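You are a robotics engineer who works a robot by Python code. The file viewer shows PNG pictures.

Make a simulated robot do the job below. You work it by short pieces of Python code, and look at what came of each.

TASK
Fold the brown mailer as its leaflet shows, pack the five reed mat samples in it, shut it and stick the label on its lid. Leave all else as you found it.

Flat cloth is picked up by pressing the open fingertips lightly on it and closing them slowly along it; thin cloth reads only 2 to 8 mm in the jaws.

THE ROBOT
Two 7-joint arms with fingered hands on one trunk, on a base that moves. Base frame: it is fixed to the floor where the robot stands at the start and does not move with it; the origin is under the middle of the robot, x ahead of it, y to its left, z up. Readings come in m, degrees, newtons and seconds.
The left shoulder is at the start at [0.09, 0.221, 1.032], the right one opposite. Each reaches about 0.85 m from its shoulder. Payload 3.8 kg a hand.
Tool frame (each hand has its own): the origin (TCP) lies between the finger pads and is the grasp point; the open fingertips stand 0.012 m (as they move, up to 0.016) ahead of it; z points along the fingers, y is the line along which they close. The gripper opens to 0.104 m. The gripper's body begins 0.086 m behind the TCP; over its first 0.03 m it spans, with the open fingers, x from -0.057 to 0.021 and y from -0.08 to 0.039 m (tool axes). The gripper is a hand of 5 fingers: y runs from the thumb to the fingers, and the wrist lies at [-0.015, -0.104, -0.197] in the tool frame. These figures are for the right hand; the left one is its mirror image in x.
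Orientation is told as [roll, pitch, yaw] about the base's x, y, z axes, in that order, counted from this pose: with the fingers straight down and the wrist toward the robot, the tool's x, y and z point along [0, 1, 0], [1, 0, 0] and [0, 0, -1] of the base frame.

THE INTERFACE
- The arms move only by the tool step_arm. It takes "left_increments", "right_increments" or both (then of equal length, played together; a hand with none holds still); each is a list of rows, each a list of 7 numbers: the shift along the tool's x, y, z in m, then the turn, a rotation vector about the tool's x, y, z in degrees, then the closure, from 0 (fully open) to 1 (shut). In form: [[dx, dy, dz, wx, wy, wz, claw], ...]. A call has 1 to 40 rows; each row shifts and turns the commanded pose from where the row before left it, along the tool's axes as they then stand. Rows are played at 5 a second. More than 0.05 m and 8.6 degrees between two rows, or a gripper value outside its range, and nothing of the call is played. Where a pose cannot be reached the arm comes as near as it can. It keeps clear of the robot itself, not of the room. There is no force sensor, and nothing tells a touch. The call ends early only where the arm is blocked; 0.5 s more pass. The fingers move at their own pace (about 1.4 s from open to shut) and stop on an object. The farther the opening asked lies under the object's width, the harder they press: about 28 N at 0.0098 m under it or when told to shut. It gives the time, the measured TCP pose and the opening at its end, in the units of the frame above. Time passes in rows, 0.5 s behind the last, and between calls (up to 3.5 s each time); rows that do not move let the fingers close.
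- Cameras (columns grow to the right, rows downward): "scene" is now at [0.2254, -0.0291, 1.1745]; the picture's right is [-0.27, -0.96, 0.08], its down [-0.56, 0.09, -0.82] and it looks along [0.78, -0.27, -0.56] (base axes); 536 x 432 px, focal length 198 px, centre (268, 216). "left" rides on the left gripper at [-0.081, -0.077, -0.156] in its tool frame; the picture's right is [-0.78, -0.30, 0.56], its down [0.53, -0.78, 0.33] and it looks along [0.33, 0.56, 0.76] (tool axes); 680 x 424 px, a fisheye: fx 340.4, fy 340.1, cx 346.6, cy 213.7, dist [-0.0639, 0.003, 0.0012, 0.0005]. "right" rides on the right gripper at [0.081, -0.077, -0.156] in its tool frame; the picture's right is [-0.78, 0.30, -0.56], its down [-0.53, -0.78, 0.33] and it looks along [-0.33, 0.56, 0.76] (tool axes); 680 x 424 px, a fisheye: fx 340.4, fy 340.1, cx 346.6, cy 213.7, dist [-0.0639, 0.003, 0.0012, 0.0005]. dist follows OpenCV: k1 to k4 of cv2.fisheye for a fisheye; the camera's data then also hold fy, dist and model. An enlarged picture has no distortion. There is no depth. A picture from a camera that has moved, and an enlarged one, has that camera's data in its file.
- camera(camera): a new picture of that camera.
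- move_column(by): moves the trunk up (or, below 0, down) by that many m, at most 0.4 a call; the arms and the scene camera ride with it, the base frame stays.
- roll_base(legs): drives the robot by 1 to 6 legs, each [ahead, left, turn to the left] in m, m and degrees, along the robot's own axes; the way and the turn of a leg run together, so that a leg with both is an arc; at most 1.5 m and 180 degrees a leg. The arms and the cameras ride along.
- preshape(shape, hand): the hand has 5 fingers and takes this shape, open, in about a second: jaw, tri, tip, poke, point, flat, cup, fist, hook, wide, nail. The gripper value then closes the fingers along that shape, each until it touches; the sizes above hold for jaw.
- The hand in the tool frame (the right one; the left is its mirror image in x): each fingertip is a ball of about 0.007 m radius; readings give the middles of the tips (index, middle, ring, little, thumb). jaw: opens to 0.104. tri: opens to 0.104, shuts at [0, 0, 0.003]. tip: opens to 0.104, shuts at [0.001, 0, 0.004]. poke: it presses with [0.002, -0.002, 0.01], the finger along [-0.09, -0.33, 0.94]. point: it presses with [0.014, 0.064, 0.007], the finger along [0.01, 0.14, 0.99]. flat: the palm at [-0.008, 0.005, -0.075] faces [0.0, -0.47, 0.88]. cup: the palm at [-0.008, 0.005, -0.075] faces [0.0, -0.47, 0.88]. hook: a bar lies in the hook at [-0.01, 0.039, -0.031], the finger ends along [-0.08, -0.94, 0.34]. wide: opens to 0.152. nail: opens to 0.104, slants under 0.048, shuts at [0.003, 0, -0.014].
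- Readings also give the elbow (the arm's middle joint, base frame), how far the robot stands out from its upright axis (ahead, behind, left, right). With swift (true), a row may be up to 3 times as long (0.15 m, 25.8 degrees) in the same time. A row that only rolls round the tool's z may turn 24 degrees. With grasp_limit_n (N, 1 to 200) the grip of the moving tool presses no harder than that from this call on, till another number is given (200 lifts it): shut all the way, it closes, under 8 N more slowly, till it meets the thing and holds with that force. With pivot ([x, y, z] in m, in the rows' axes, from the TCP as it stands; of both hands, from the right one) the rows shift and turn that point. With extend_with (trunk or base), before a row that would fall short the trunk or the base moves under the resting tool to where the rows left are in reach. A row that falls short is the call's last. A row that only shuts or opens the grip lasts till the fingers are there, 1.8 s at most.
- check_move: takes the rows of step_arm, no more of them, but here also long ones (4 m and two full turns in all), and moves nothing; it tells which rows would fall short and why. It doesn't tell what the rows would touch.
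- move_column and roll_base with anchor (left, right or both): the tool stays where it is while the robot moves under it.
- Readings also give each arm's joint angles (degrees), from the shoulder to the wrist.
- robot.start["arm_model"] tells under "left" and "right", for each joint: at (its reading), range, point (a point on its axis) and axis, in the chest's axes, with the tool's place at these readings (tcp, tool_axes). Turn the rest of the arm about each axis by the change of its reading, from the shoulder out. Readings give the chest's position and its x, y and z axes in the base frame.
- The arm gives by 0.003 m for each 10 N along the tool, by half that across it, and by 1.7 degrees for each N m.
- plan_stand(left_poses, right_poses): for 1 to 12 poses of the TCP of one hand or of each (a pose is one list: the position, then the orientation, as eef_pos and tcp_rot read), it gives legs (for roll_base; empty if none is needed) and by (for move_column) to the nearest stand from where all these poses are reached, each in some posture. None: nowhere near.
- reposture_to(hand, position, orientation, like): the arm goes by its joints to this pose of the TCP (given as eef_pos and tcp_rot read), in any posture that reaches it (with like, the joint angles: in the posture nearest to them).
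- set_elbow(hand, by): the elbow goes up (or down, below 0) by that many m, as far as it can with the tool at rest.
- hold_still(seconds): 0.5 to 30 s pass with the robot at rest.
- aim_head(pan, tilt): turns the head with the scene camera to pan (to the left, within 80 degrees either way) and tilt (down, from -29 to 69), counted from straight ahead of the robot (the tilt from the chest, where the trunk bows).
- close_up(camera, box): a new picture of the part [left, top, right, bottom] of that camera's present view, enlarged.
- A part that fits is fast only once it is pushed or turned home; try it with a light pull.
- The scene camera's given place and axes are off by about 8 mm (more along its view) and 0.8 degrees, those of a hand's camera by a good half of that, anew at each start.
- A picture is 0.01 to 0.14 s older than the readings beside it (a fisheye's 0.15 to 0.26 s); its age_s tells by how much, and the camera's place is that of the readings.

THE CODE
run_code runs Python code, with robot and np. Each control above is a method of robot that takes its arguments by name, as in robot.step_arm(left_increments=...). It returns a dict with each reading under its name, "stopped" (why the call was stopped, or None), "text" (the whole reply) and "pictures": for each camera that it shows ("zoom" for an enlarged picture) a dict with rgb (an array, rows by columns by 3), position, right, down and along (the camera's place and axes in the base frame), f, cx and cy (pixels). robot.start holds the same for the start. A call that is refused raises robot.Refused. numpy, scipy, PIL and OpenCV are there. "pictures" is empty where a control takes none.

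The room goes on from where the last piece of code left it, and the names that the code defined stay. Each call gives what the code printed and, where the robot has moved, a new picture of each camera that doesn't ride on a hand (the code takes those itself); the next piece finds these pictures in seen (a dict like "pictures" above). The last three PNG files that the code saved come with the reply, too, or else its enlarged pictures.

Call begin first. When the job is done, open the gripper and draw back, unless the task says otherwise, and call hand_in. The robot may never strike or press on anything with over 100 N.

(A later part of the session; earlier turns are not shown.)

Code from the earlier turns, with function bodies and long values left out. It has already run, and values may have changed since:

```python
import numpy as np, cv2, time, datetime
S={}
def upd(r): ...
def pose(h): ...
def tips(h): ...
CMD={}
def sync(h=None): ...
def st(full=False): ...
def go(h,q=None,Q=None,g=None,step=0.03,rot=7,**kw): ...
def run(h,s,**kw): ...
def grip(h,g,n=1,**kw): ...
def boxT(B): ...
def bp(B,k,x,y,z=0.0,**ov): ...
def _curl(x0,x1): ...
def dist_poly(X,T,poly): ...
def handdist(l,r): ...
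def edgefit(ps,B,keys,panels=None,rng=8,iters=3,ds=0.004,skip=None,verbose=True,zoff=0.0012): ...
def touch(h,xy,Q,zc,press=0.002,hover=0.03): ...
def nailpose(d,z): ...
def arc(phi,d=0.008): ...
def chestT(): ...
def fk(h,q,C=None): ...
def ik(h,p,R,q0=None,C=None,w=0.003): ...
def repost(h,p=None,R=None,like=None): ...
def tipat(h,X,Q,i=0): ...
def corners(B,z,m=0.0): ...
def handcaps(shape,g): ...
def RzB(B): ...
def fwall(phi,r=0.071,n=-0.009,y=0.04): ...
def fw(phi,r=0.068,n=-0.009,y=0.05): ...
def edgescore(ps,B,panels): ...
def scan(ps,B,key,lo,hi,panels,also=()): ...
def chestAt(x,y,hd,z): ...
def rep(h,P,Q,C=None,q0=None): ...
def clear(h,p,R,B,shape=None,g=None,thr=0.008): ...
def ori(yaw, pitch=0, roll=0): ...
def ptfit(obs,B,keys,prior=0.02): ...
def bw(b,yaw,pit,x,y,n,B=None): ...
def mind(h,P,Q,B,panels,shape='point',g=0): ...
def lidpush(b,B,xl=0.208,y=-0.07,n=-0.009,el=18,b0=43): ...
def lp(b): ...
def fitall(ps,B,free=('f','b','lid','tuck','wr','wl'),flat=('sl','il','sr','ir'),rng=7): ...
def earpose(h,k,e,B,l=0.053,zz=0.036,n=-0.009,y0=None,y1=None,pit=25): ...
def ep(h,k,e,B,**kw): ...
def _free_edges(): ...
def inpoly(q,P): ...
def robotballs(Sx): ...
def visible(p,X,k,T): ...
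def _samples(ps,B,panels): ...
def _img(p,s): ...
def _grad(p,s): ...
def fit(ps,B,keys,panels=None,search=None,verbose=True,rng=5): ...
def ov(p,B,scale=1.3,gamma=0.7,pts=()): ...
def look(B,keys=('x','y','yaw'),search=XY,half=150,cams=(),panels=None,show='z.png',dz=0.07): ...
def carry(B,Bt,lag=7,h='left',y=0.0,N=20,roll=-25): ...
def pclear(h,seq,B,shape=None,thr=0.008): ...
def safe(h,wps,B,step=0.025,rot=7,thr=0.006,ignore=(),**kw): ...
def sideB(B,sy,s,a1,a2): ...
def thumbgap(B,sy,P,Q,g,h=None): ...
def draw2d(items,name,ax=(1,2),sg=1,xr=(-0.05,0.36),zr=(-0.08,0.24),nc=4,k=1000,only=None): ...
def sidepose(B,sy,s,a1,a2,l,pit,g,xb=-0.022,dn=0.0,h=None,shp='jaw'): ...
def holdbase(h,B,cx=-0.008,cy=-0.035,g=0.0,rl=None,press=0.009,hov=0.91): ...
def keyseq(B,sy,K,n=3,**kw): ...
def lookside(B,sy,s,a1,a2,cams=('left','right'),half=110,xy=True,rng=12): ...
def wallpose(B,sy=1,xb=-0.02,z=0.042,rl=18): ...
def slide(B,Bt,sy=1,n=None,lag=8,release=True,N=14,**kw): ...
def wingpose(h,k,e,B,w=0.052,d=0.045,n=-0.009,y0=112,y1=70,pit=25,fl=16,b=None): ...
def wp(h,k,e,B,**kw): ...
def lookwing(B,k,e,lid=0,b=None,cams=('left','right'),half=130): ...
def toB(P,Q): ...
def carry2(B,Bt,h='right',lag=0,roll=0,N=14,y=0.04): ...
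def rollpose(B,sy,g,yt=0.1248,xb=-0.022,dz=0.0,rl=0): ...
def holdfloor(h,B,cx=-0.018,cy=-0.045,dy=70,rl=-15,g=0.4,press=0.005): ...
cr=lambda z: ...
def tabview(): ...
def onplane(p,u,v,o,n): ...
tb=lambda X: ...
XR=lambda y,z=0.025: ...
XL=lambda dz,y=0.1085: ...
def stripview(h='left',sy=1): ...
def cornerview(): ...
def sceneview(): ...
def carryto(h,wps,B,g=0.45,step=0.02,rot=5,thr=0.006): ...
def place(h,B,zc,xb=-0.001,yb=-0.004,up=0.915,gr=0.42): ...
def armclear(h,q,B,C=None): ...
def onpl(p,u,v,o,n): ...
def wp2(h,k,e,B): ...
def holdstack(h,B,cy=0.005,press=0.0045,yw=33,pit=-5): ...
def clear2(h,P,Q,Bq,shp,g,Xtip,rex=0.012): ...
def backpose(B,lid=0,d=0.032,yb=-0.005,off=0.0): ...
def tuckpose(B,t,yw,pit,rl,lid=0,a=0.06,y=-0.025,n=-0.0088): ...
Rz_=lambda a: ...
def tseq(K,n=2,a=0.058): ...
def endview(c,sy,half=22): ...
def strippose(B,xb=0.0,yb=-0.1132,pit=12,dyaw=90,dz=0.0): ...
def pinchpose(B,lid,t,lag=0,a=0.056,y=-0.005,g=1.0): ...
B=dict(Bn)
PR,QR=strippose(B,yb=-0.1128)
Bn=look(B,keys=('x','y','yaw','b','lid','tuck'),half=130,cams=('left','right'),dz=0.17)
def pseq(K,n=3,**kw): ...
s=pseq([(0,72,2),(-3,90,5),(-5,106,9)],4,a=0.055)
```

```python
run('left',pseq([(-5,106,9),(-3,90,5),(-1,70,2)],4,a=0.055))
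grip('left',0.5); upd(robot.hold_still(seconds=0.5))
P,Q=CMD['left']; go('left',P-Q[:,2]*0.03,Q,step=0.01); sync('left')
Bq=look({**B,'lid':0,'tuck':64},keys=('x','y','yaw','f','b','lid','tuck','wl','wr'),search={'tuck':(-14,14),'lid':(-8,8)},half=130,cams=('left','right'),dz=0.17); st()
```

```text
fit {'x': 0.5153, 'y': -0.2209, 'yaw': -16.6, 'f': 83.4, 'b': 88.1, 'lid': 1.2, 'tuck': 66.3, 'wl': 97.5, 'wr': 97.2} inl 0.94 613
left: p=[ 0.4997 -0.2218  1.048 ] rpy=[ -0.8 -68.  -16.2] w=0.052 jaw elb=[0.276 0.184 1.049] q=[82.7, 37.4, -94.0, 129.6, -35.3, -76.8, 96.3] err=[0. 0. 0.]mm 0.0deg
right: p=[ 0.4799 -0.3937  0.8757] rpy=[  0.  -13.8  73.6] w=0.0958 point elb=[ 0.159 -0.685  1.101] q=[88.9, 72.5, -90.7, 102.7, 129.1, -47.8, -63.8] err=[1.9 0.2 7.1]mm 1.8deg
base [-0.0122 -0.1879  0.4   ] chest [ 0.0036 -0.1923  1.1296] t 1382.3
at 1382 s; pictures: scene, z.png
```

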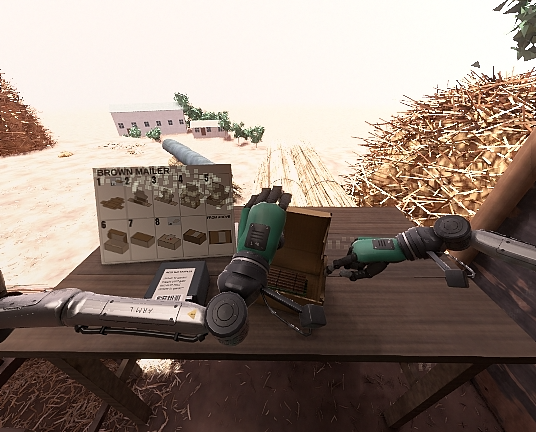

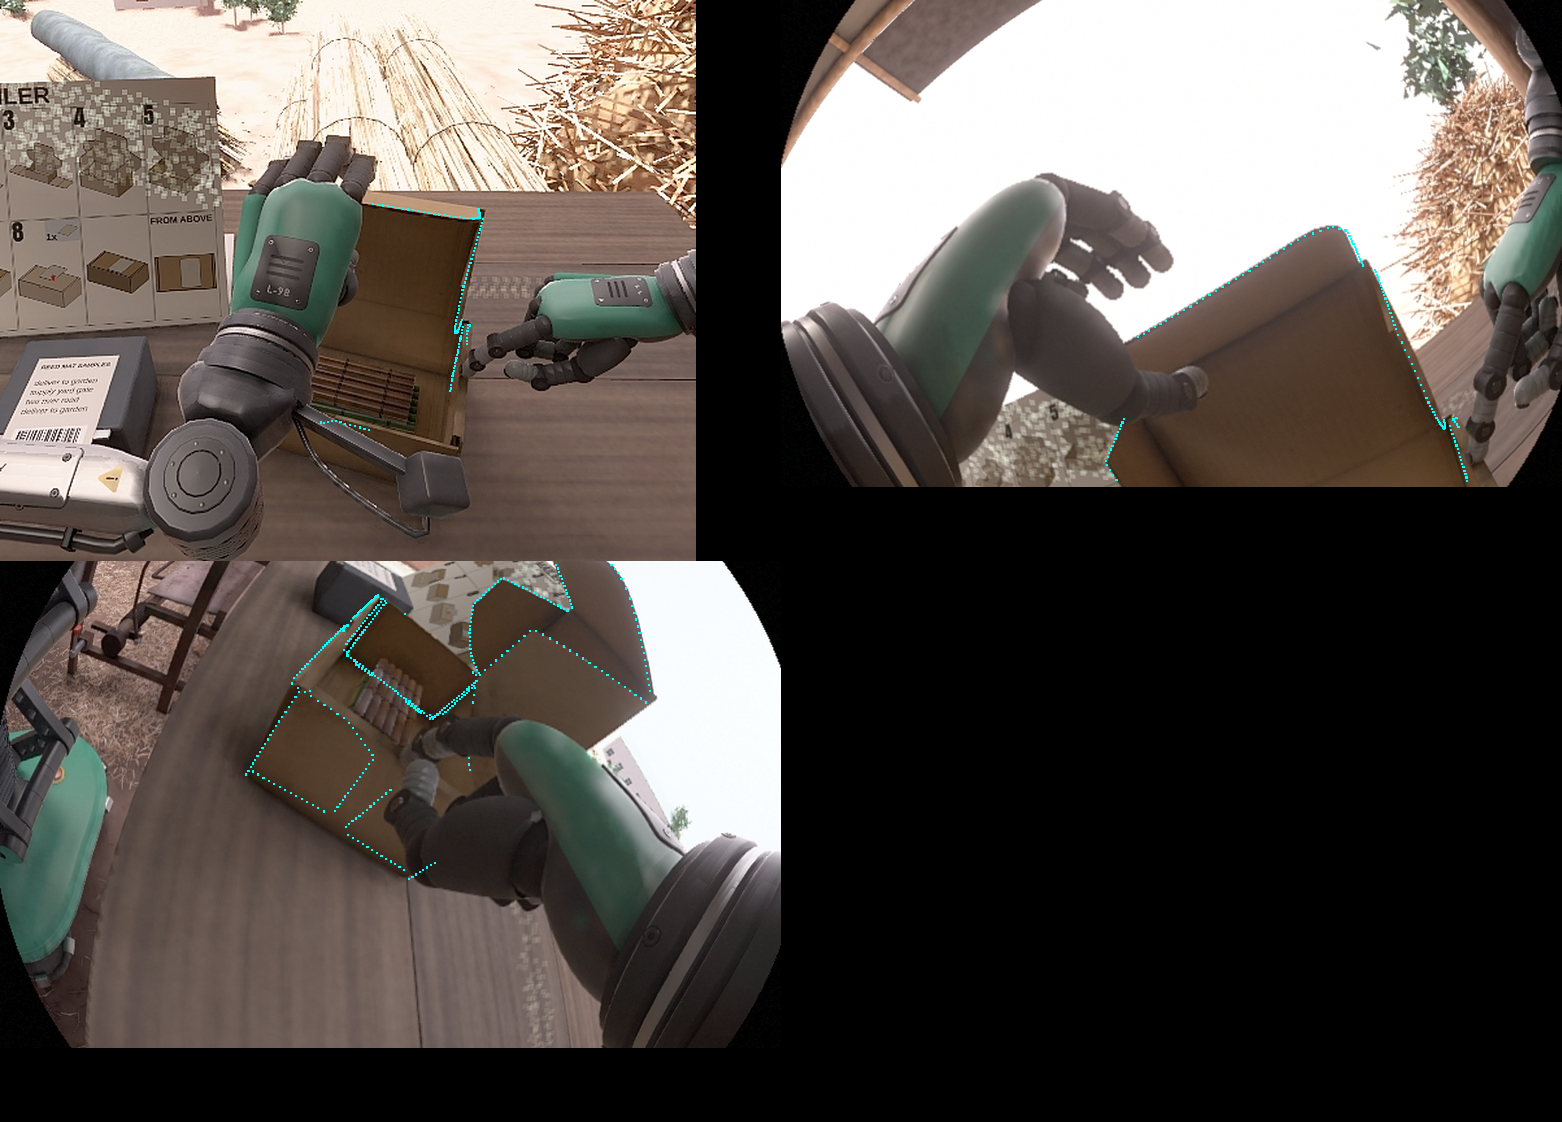

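```python
B.update({k:Bq[k] for k in('x','y','yaw','lid','tuck','wl','wr')}); B['b']=89; B['f']=85.5; B['lid']=0.3
YL=-0.03
def lidB(lam,t,b=90.5): return {**B,'b':b,'lid':180-b-lam,'tuck':t}
def fpose(lam,df,pit,g,t=66,dn=0.0):
    Bq=lidB(lam,t); F=bp(Bq,'lid',0.2855-df,YL,-0.0088-dn); Q=ori(B['yaw'],pit)
    return F-Q@np.array([0,0.0595-0.053*g,0.004]),Q,g,Bq
def straddle(lam,t,a,g,da=0.0):
    from scipy.optimize import brentq
    Bq=lidB(lam,t); Th=bp(Bq,'tuck',0.2855+a,YL,-0.0088-da); c=0.1197-0.106*g
    df=brentq(lambda d:np.linalg.norm(bp(Bq,'lid',0.2855-d,YL,-0.0088)-Th)-c,0.005,0.12)
    F=bp(Bq,'lid',0.2855-df,YL,-0.0088); d=F-Th; pit=np.degrees(np.arctan2(d[2],np.hypot(d[0],d[1])))-np.degrees(0.001/c)
    return (lam,df,pit,g,t)
KC=[(90.5,0.018,-12,0,66),(78,0.02,-10,0,66),(65,0.024,-6,0,66),(55,0.025,-8,0,66),(49,0.025,-10,0,66),(48,0.025,-10,0.42,66),
 straddle(48,68,0.053,0.42),straddle(47,80,0.052,0.42),straddle(45,92,0.051,0.42),straddle(42,104,0.05,0.42),straddle(36,105,0.05,0.42),straddle(30,104,0.047,0.42),straddle(25,101,0.041,0.42)]
items=[]; q=S['left_joint angles']; T=boxT(B)['base']
for k in KC:
    P,Q,g,Bq=fpose(*k); print(np.round(k,3),end=' '); q=rep('left',P,Q,q0=q)
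    print('     ',{kk:v for kk,v in clear('left',P,Q,Bq,'jaw',g,thr=0.012).items()},round(handdist((P,Q,'jaw',g),(PR,QR,'point',0)),3),'tucktip',np.round((bp(Bq,'tuck',0.363,0)-T[:3,3])@T[:3,:3],3))
    items.append((Bq,[('left',P,Q,'jaw',g)],np.round(k,3).tolist()))
draw2d([items[i] for i in(0,2,4,5,7,9,10,12)],'a.png',ax=(0,2),xr=(-0.22,0.14),zr=(-0.01,0.33),nc=4,k=1200,only=('base','f','b','lid','tuck','wl'))
```

```text
[ 90.5     0.018 -12.      0.     66.   ] left [ 0.527 -0.256  1.016] [100  11 -73  81  68 -91  49]  0.0 elb [0.33 0.06 1.14] wr [ 0.47 -0.22  1.23]
      {'lid': (-2, (-6, 54, -12)), 'tuck': (-2, (-6, 54, -12))} 0.115 tucktip [-0.001 -0.     0.248]
[ 78.     0.02 -10.     0.    66.  ] left [ 0.503 -0.248  1.011] [107  17 -83  91  75 -85  57]  0.0 elb [0.33 0.09 1.17] wr [ 0.44 -0.21  1.22]
      {'lid': (0, (11, 59, 4)), 'tuck': (1, (-6, 54, -12))} 0.109 tucktip [-0.035 -0.     0.229]
[65.     0.024 -6.     0.    66.   ] left [ 0.48  -0.242  0.997] [110  22 -88 102  73 -80  65]  0.0 elb [0.32 0.11 1.18] wr [ 0.4 -0.2  1.2]
      {'lid': (0, (11, 59, 4)), 'tuck': (5, (-7, 52, -18))} 0.096 tucktip [-0.065 -0.     0.202]
[55.     0.025 -8.     0.    66.   ] left [ 0.464 -0.237  0.99 ] [113  23 -91 104  76 -79  66]  0.0 elb [0.31 0.12 1.19] wr [ 0.4 -0.2  1.2]
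      {'lid': (0, (11, 59, 4)), 'tuck': (9, (-6, 54, -12))} 0.089 tucktip [-0.084  0.     0.177]
[ 49.      0.025 -10.      0.     66.   ] left [ 0.455 -0.234  0.986] [114  23 -93 104  79 -78  67]  0.0 elb [0.31 0.12 1.19] wr [ 0.39 -0.2   1.2 ]
      {'lid': (0, (11, 59, 4)), 'tuck': (12, (-6, 54, -12))} 0.085 tucktip [-0.093 -0.     0.161]
[ 48.      0.025 -10.      0.42   66.   ] left [ 0.475 -0.24   0.981] [114  21 -94 100  80 -76  64]  0.0 elb [0.31 0.11 1.19] wr [ 0.41 -0.21  1.19]
      {'lid': (0, (11, 37, 4)), 'tuck': (8, (0, -38, 3))} 0.085 tucktip [-0.094 -0.     0.158]
[48.     0.024 -2.14   0.42  68.   ] left [ 0.473 -0.24   0.977] [114  24 -95 108  70 -74  71]  0.0 elb [0.31 0.12 1.19] wr [ 0.38 -0.2   1.18]
      {'lid': (0, (11, 37, 4)), 'tuck': (2, (0, -38, 3))} 0.085 tucktip [-0.093 -0.     0.155]
[47.     0.03   3.306  0.42  80.   ] left [ 0.475 -0.24   0.968] [112  26 -96 112  61 -73  76]  0.0 elb [0.31 0.13 1.18] wr [ 0.37 -0.19  1.16]
      {'lid': (0, (11, 37, 4)), 'tuck': (2, (0, -38, 3))} 0.083 tucktip [-0.087 -0.     0.138]
[45.     0.038  7.282  0.42  92.   ] left [ 0.478 -0.241  0.957] [109  26 -96 114  54 -72  79]  0.0 elb [0.31 0.13 1.17] wr [ 0.36 -0.19  1.14]
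      {'lid': (0, (11, 37, 4)), 'tuck': (2, (0, -38, 3))} 0.079 tucktip [-0.078 -0.     0.12 ]
[ 42.      0.05    9.487   0.42  104.   ] left [ 0.483 -0.242  0.944] [106  27 -96 115  48 -72  81]  0.0 elb [0.31 0.14 1.15] wr [ 0.36 -0.19  1.12]
      {'lid': (0, (11, 37, 4)), 'tuck': (1, (0, -38, 3))} 0.075 tucktip [-0.067 -0.     0.103]
[ 36.      0.051  15.401   0.42  105.   ] left [ 0.478 -0.241  0.934] [103  28 -97 120  37 -74  85]  0.0 elb [0.31 0.14 1.13] wr [ 0.34 -0.18  1.1 ]
      {'lid': (0, (11, 37, 4)), 'tuck': (1, (0, -38, 3))} 0.071 tucktip [-0.067  0.     0.089]
[ 30.      0.052  17.999   0.42  104.   ] left [ 0.474 -0.24   0.924] [ 99  29 -97 122  30 -75  87]  0.0 elb [0.31 0.15 1.12] wr [ 0.33 -0.18  1.08]
      {'lid': (0, (11, 37, 4)), 'tuck': (1, (0, -38, 3))} 0.068 tucktip [-0.068 -0.     0.075]
[ 25.      0.055  16.671   0.42  101.   ] left [ 0.472 -0.239  0.918] [ 98  29 -96 121  31 -75  86]  0.0 elb [0.31 0.15 1.11] wr [ 0.33 -0.18  1.08]
      {'lid': (0, (11, 37, 4)), 'tuck': (1, (0, -38, 3))} 0.066 tucktip [-0.071  0.     0.064]
at 1382 s; pictures: a.png
```

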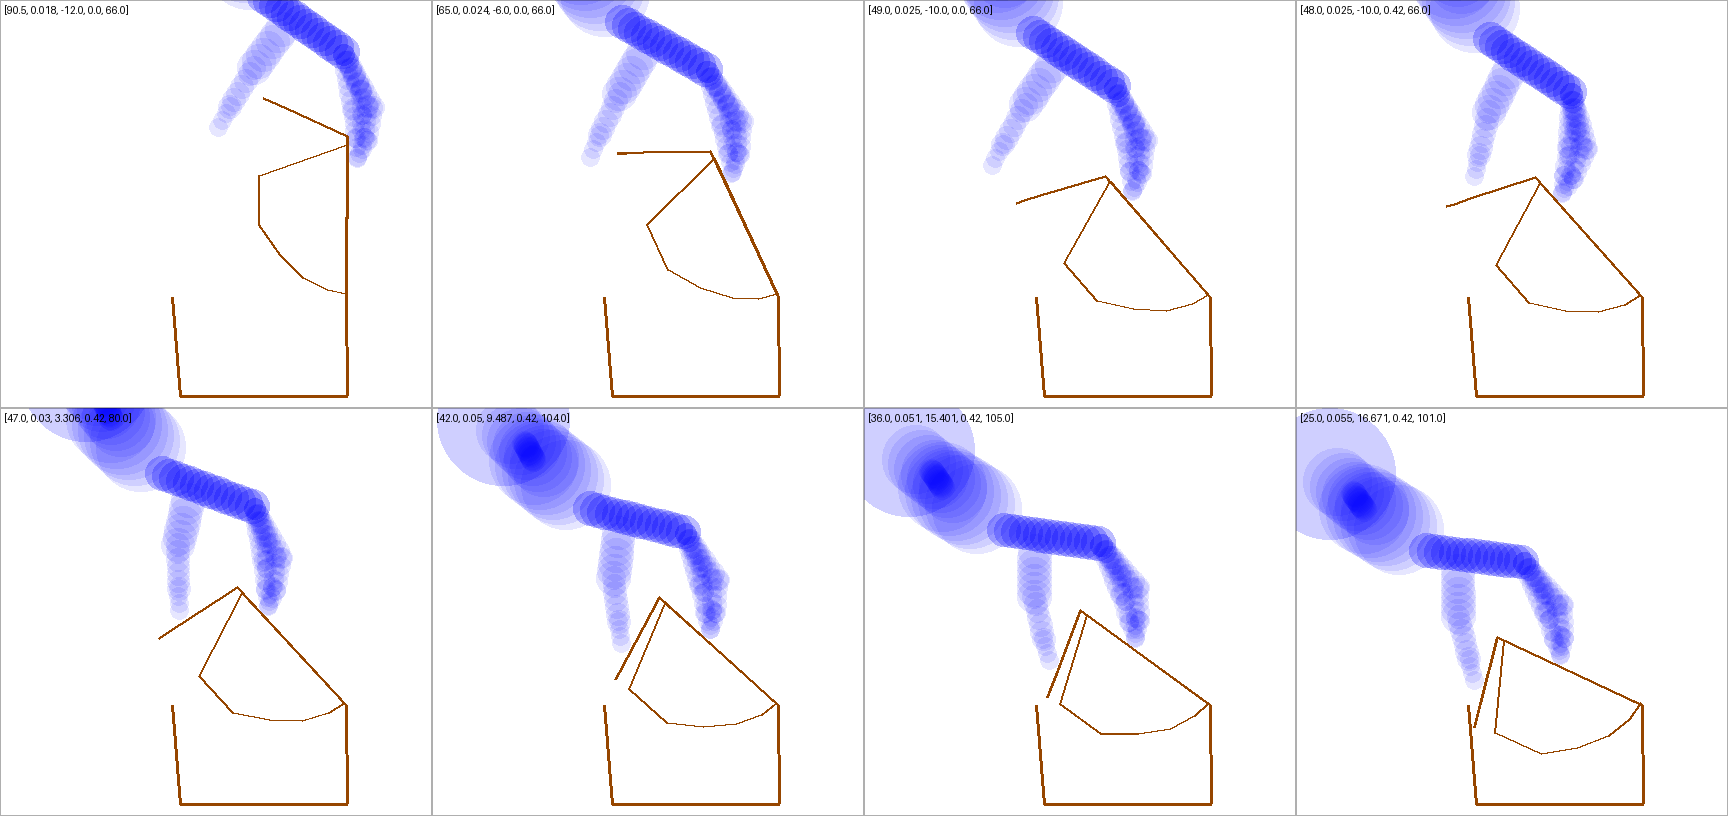

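```python
P,Q=CMD['left']
P0,Q0,_,_=fpose(90.7,0.018,-12,0,dn=0.009)
W=[(P-Q[:,2]*0.02,Q,0.5),([0.48,-0.235,1.09],ori(B['yaw'],45),0.3),([0.51,-0.25,1.10],ori(B['yaw'],10),0.0),(P0+[0,0,0.06],Q0,0.0)]
safe('left',W,B); sync('left')
safe('left',[(P0,Q0,0.0)],B,step=0.015,thr=0.003); sync('left')
Bq=look(B,keys=('x','y','yaw','f','b','lid','tuck','wl','wr'),half=130,cams=('left','right'),dz=0.15); st()
```

```text
clear {}
clear {'lid': (4, (-6, 54, -12), 4), 'tuck': (4, (0, -48, -34), 4)}
fit {'x': 0.5146, 'y': -0.2214, 'yaw': -16.5, 'f': 85.0, 'b': 88.4, 'lid': 0.8, 'tuck': 66.7, 'wl': 97.3, 'wr': 97.0} inl 0.92 998
left: p=[ 0.5379 -0.2564  1.014 ] rpy=[  0.3  11.8 -16.4] w=0.0997 jaw elb=[0.335 0.053 1.126] q=[98.3, 9.1, -70.2, 77.9, 64.8, -92.3, 47.1] err=[0. 0. 0.]mm 0.0deg
right: p=[ 0.4798 -0.3942  0.8754] rpy=[ -0.  -13.8  73.7] w=0.0958 point elb=[ 0.161 -0.683  1.101] q=[89.0, 72.6, -90.6, 102.8, 129.1, -47.9, -63.8] err=[ 1.8 -0.3  6.8]mm 1.8deg
base [-0.0122 -0.1879  0.4   ] chest [ 0.004  -0.1922  1.129 ] t 1387.8
at 1388 s; pictures: scene, z.png
```

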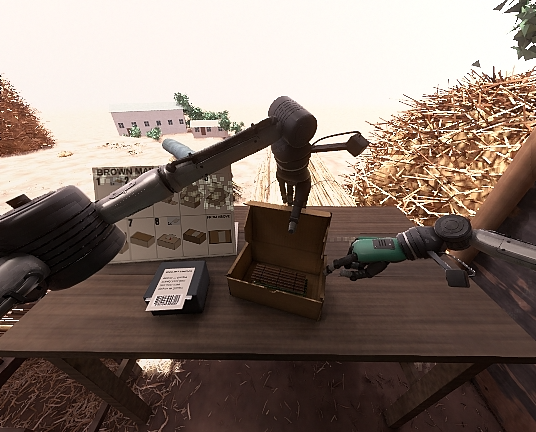

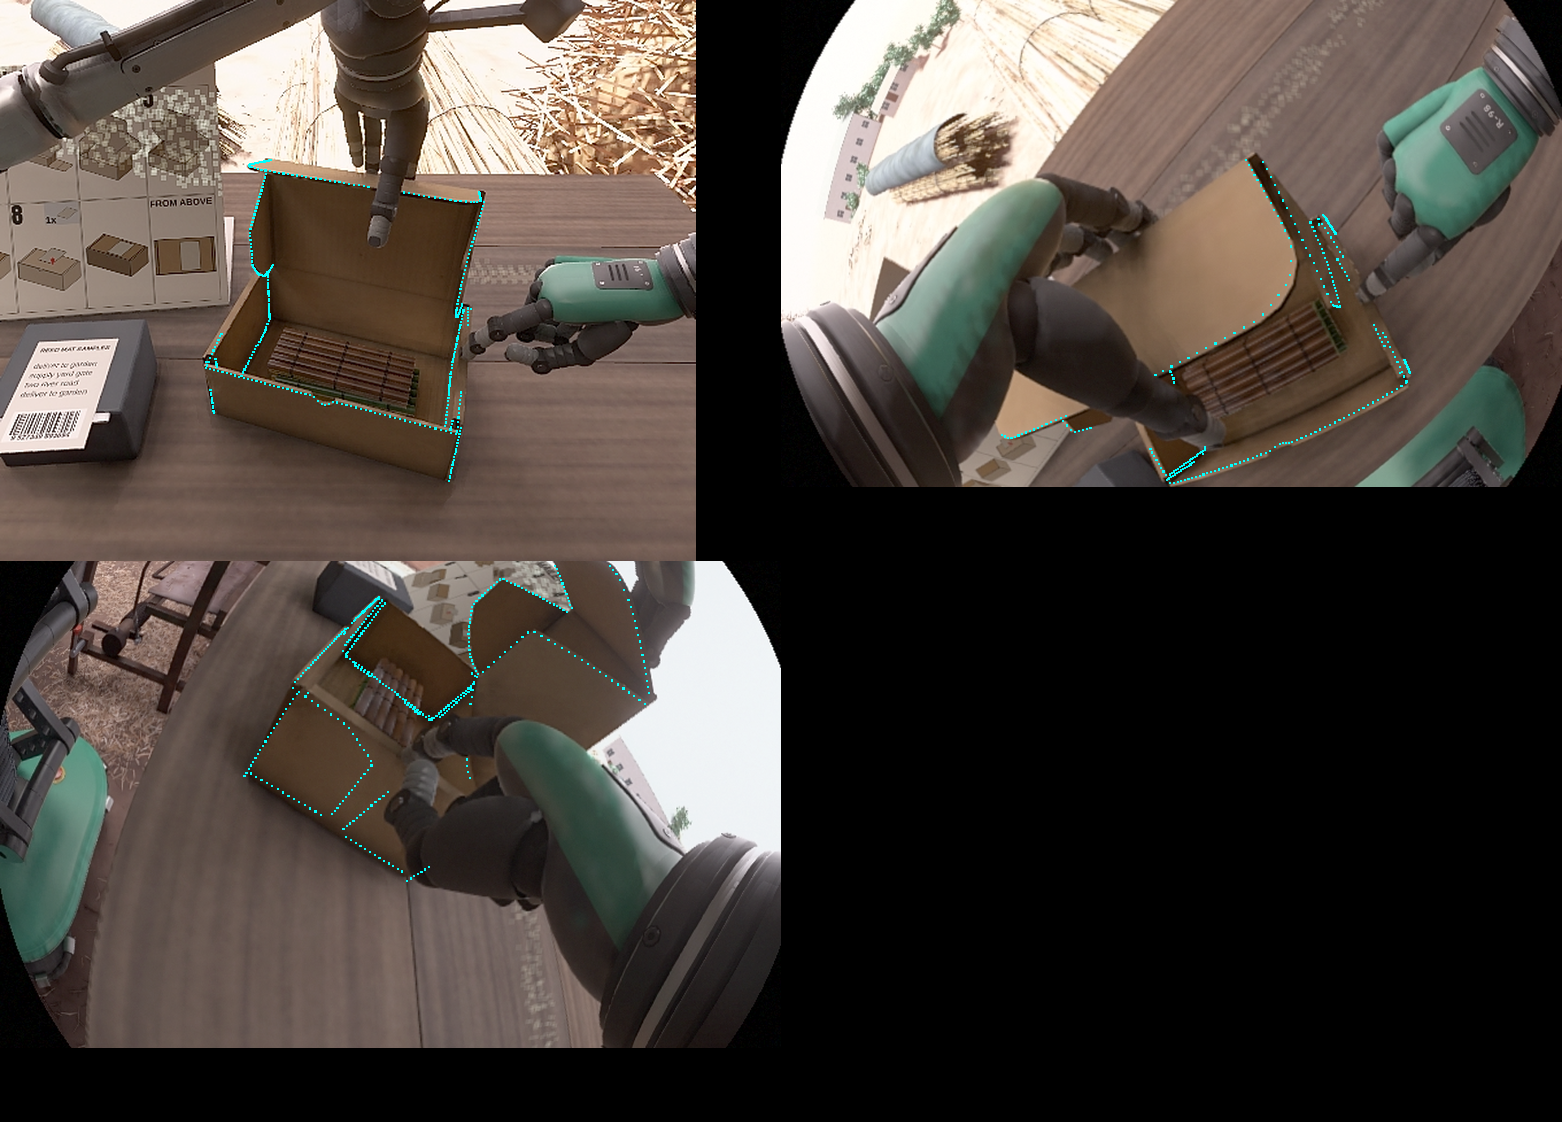

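```python
B.update({k:Bq[k] for k in('x','y','yaw')})
def cseq(K,n=3):
    K=np.array(K,float); out=[]
    for A_,B_ in zip(K[:-1],K[1:]):
        for i in range(1,n+1): out.append(fpose(*(A_+(B_-A_)*i/n))[:3])
    return out
def looklid(lam,t,half=110,sr=8,cams=('left','right')):
    Bq=look(lidB(lam,t),keys=('x','y','yaw','f','b','lid','tuck'),search={'lid':(-sr,sr),'tuck':(-sr,sr)},half=half,cams=cams,dz=0.09)
    T=boxT(Bq)['base']; L=lambda X:np.round((X-T[:3,3])@T[:3,:3],4)
    print('lam',round(180-Bq['b']-Bq['lid'],1),'tuck tip',L(bp(Bq,'tuck',0.363,0)),'front top',L(bp(Bq,'f',-0.1515,0)))
    for h in('left','right'): print(h,'err',np.round((pose(h)[0]-CMD[h][0])*1000,1),S[h+'_grip_width'])
    return Bq
run('left',[fpose(90.7,0.018,-12,0,dn=0.003)[:3]]+cseq([(90.5,0.018,-12,0,66),(78,0.02,-10,0,66),(62,0.024,-7,0,66)],4))
Bq=looklid(62,66)
```

```text
fit {'x': 0.514, 'y': -0.2205, 'yaw': -16.6, 'f': 85.8, 'b': 92.3, 'lid': 23.6, 'tuck': 65.9} inl 0.88 800
lam 64.1 tuck tip [-0.0695  0.      0.2001] front top [-0.0756 -0.      0.0818]
left err [-1.  -0.4  1.2] 0.0994
right err [ 2.  -0.1  6.8] 0.0958
at 1390 s; pictures: scene, z.png
```

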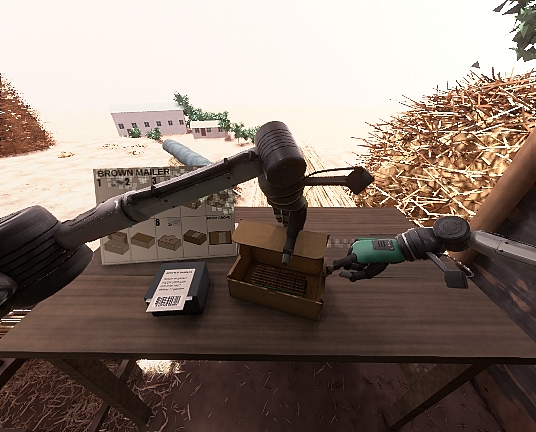

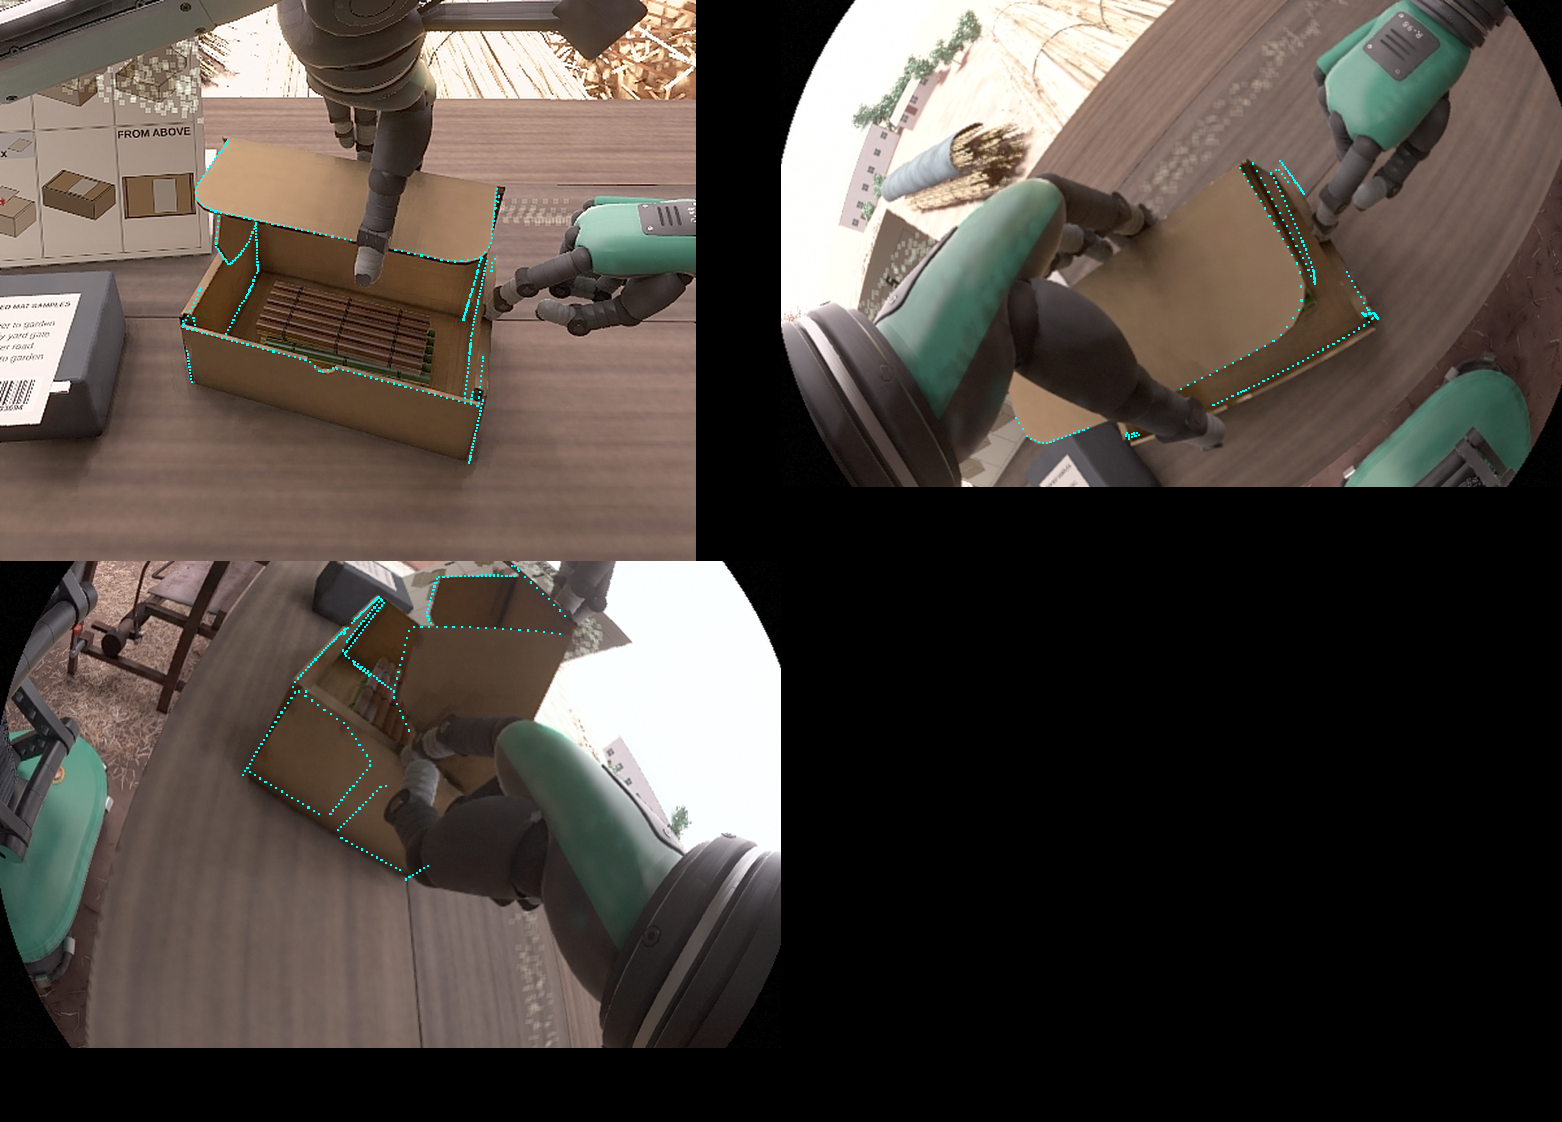

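```python
def lidB(lam,t,b=91.5): return {**B,'b':b,'lid':180-b-lam,'tuck':t}
run('left',cseq([(62,0.024,-7,0,66),(55,0.025,-8,0,66),(49,0.025,-10,0,66)],3))
run('left',cseq([(49,0.025,-10,0,66),(48,0.025,-10,0.42,66)],7)); sync('left')
run('left',cseq([(48,0.025,-10,0.42,66),straddle(48,68,0.053,0.42),straddle(47,80,0.052,0.42),straddle(46,92,0.051,0.42)],3))
Bq=looklid(46,90)
```

```text
fit {'x': 0.5143, 'y': -0.221, 'yaw': -16.4, 'f': 85.3, 'b': 92.2, 'lid': 37.0, 'tuck': 93.5} inl 0.94 750
lam 50.8 tuck tip [-0.0749  0.      0.1334] front top [-0.0762  0.      0.0817]
left err [-0.1  1.5  1.8] 0.0644
right err [1.8 0.1 7. ] 0.0958
at 1396 s; pictures: scene, z.png
```

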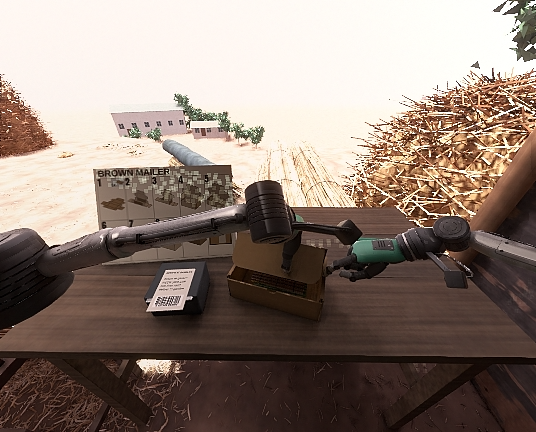

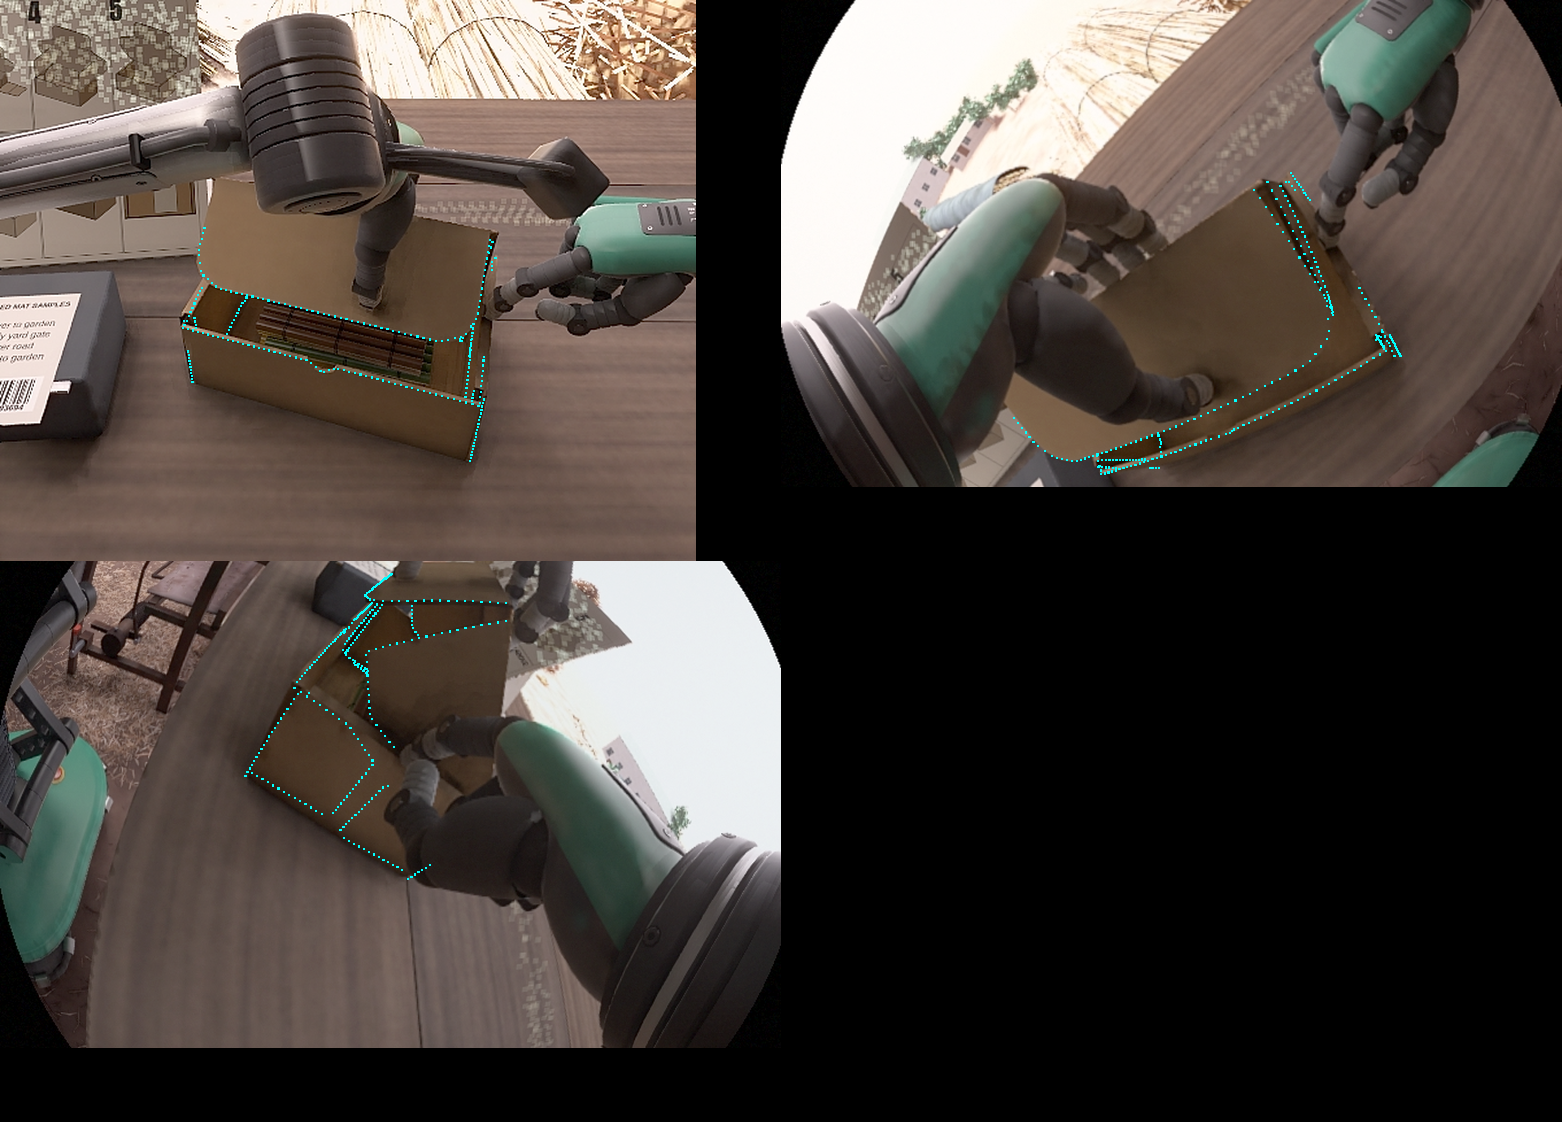

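```python
run('left',cseq([straddle(46,92,0.051,0.42),straddle(43,102,0.05,0.42),straddle(36,105,0.05,0.42)],4))
Bq=looklid(40,105); T=boxT(Bq)['base']; print((tips('left')-T[:3,3])@T[:3,:3])
```

```text
fit {'x': 0.5144, 'y': -0.2211, 'yaw': -16.5, 'f': 85.5, 'b': 92.2, 'lid': 49.2, 'tuck': 105.0} inl 0.93 517
lam 38.6 tuck tip [-0.0689 -0.      0.0947] front top [-0.0759  0.      0.0818]
left err [-0.3  1.2  0.5] 0.0608
right err [ 1.8 -0.2  7.4] 0.0
[[ 0.0068 -0.0352  0.1387]
 [ 0.0065 -0.0186  0.1385]
 [ 0.0031 -0.0016  0.1428]
 [-0.0003  0.0126  0.1542]
 [-0.066  -0.0286  0.121 ]]
at 1398 s; pictures: scene, z.png
```

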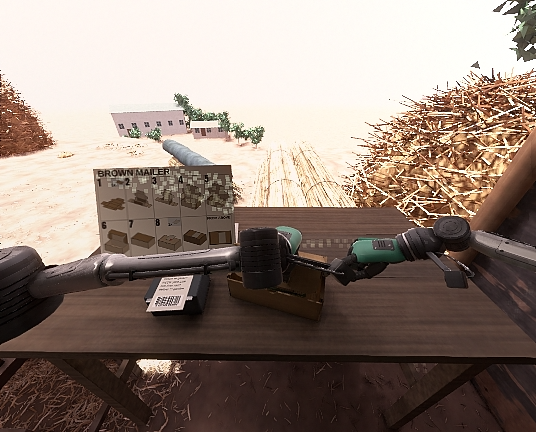

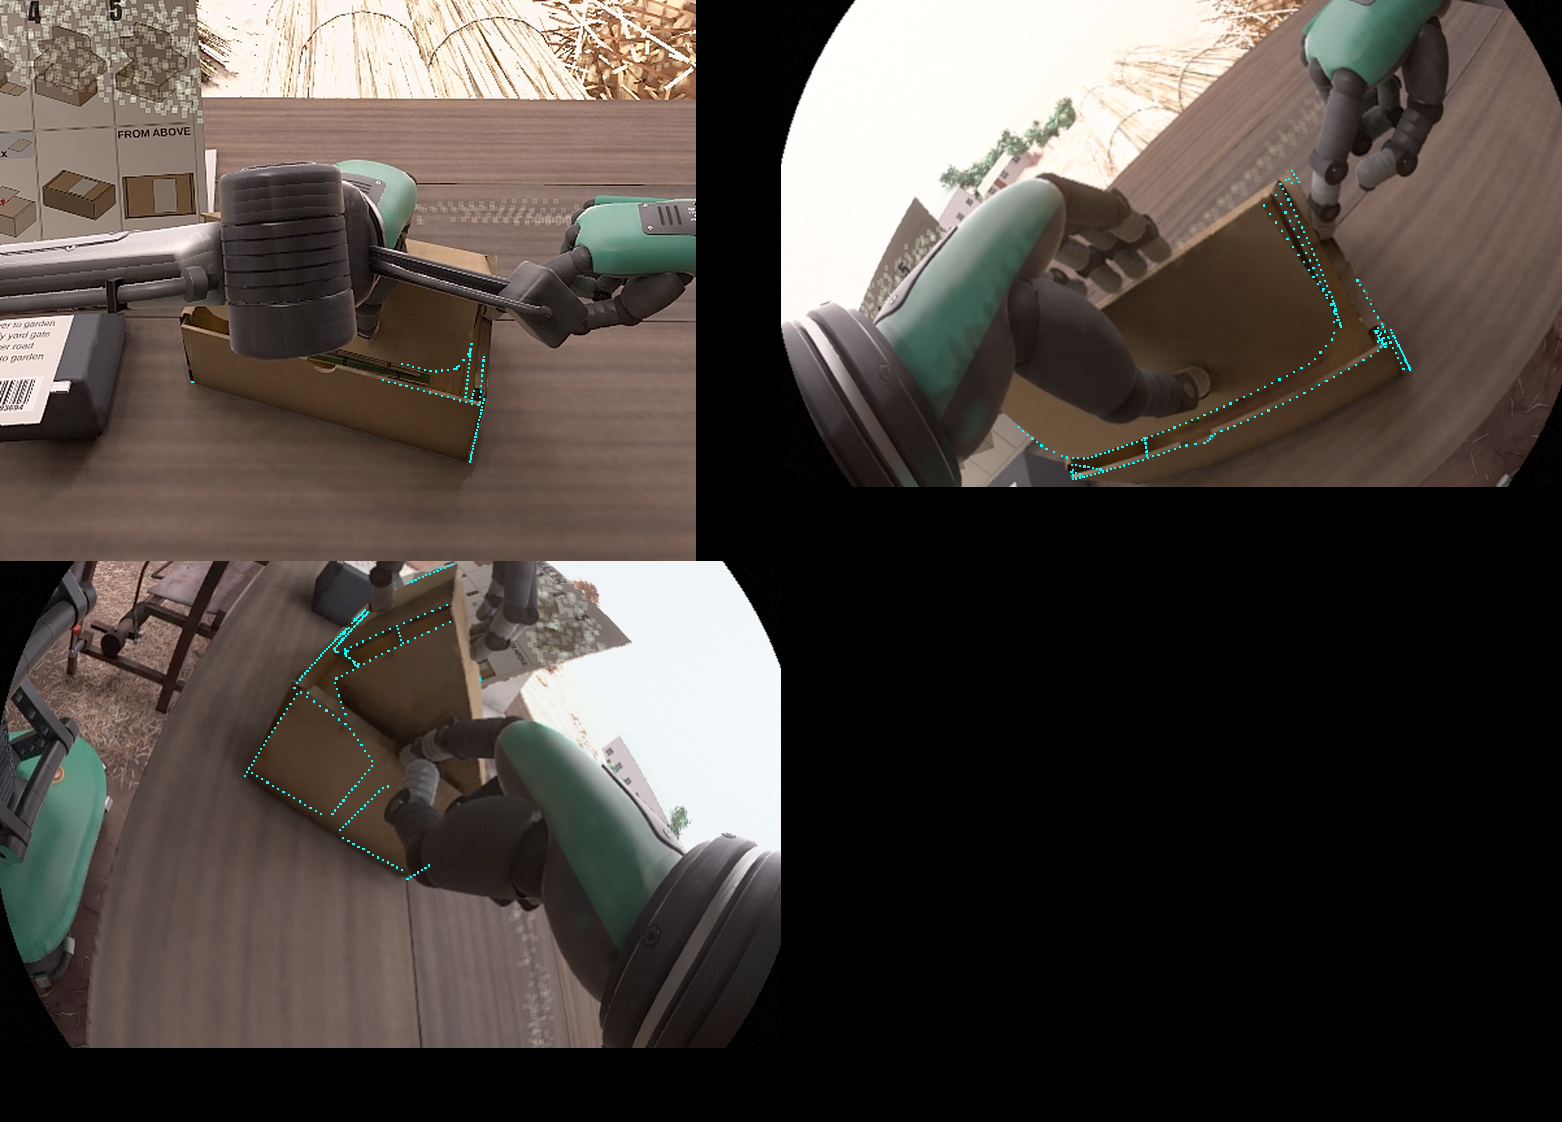

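```python
run('left',cseq([straddle(36,105,0.05,0.42),straddle(32,106,0.049,0.42),straddle(28,106,0.047,0.42)],3))
Bq=looklid(30,106); T=boxT(Bq)['base']; print((tips('left')-T[:3,3])@T[:3,:3])
```

```text
fit {'x': 0.5145, 'y': -0.2214, 'yaw': -16.5, 'f': 85.8, 'b': 92.1, 'lid': 58.1, 'tuck': 104.5} inl 0.92 448
lam 29.9 tuck tip [-0.0698  0.      0.0742] front top [-0.0755  0.      0.0818]
left err [-1.2  2.9  3.3] 0.0605
right err [ 1.2 -0.7  7.8] 0.0
[[ 0.0011 -0.0336  0.131 ]
 [ 0.0009 -0.017   0.1308]
 [-0.0032 -0.0005  0.134 ]
 [-0.0073  0.0142  0.1458]
 [-0.0699 -0.027   0.1072]]
at 1400 s; pictures: scene, z.png
```

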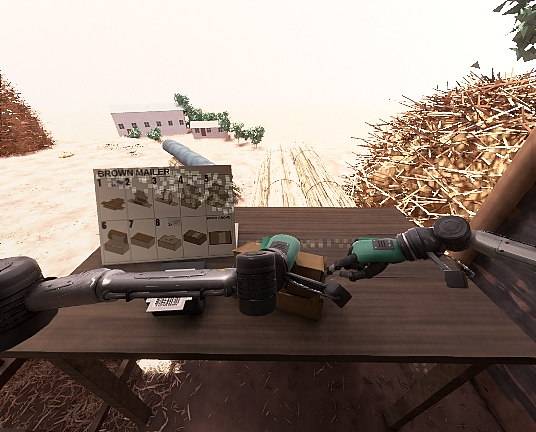

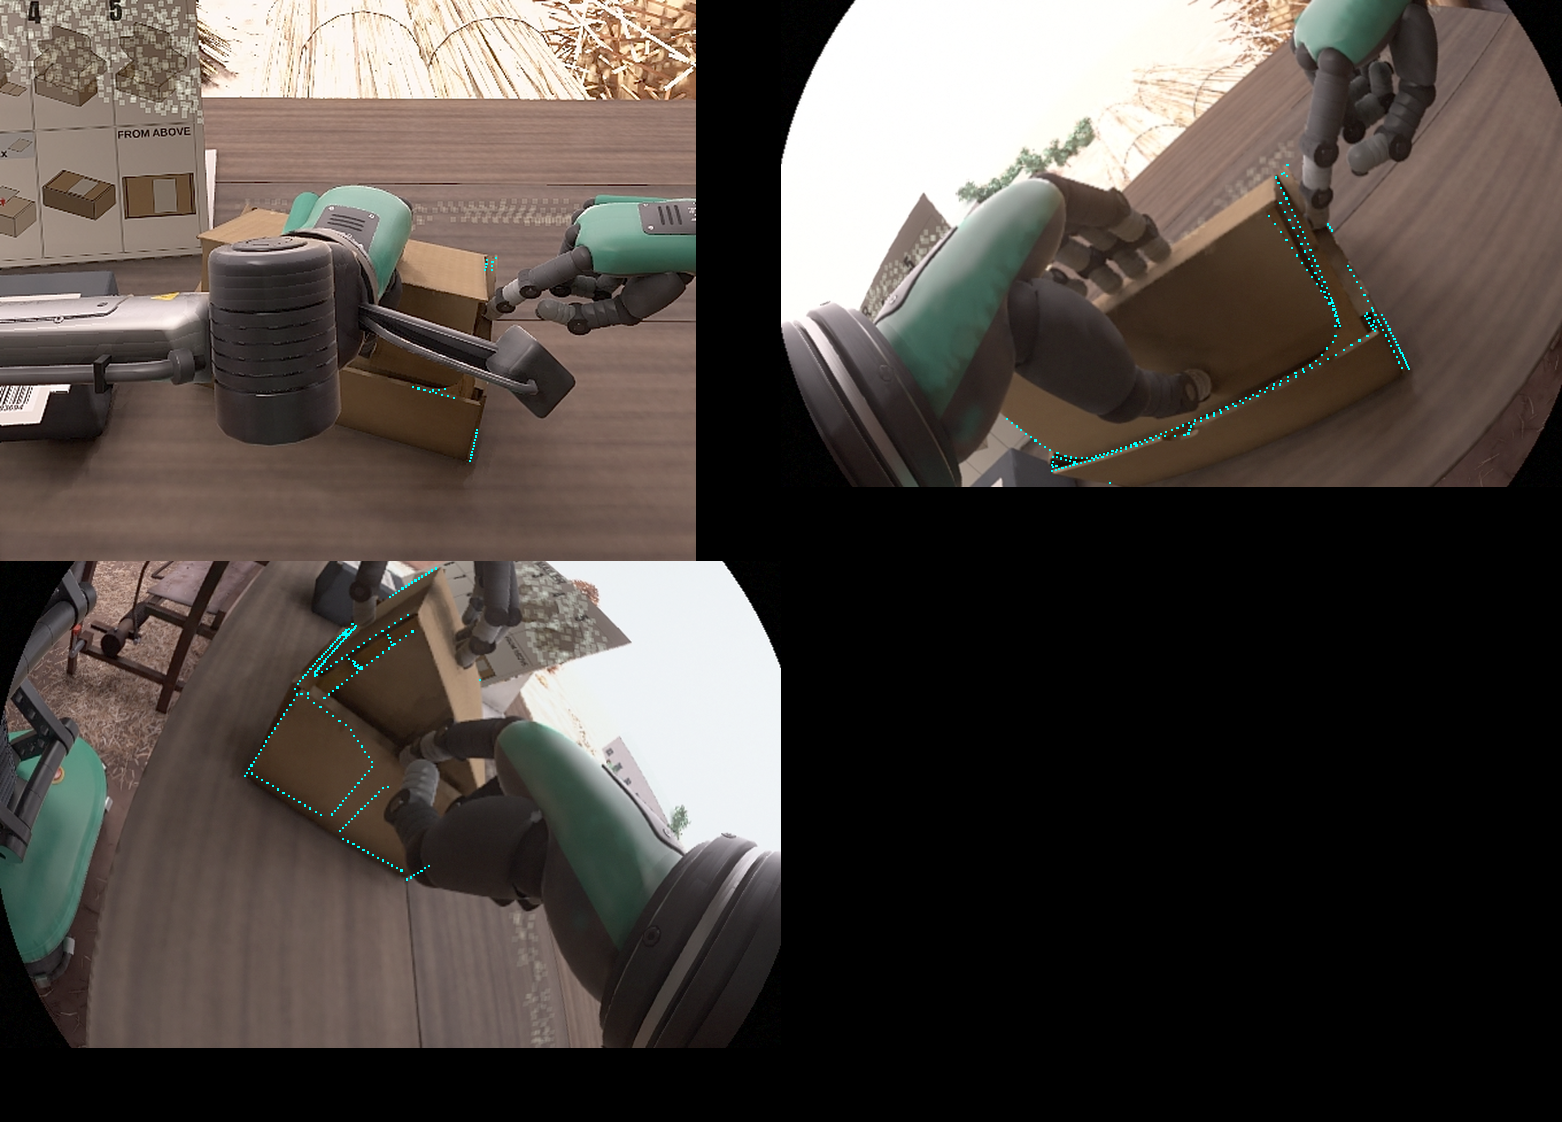

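```python
k1=straddle(23,104,0.041,0.42); print(k1)
run('left',cseq([straddle(28,106,0.047,0.42),k1],4))
k2=(21,k1[1]-0.004,5,0.42,100); k3=(18,0.045,-8,0.42,97)
s=cseq([k1,k2,k3],4)
for P,Q,g in s[::2]: print(np.round((P+Q@np.array([0,-0.038,0.003])-T[:3,3])@T[:3,:3],3))
run('left',s)
Bq=looklid(20,99); T=boxT(Bq)['base']; print((tips('left')-T[:3,3])@T[:3,:3])
```

```text
(23, 0.056881754584101704, np.float64(18.655415905511497), 0.42, 104)
[-0.074 -0.03   0.101]
[-0.078 -0.03   0.11 ]
[-0.082 -0.03   0.118]
[-0.087 -0.03   0.126]
fit {'x': 0.514, 'y': -0.2209, 'yaw': -16.3, 'f': 86.4, 'b': 94.2, 'lid': 63.2, 'tuck': 109.7} inl 0.85 559
lam 22.6 tuck tip [-0.0637 -0.      0.0561] front top [-0.0746  0.      0.0818]
left err [0.3 2.8 1. ] 0.0589
right err [2.2 0.4 7.7] 0.0001
[[-0.0147 -0.0334  0.1189]
 [-0.0154 -0.0172  0.12  ]
 [-0.0123 -0.0005  0.1225]
 [-0.0093  0.0149  0.1351]
 [-0.0877 -0.0266  0.1303]]
at 1403 s; pictures: scene, z.png
```

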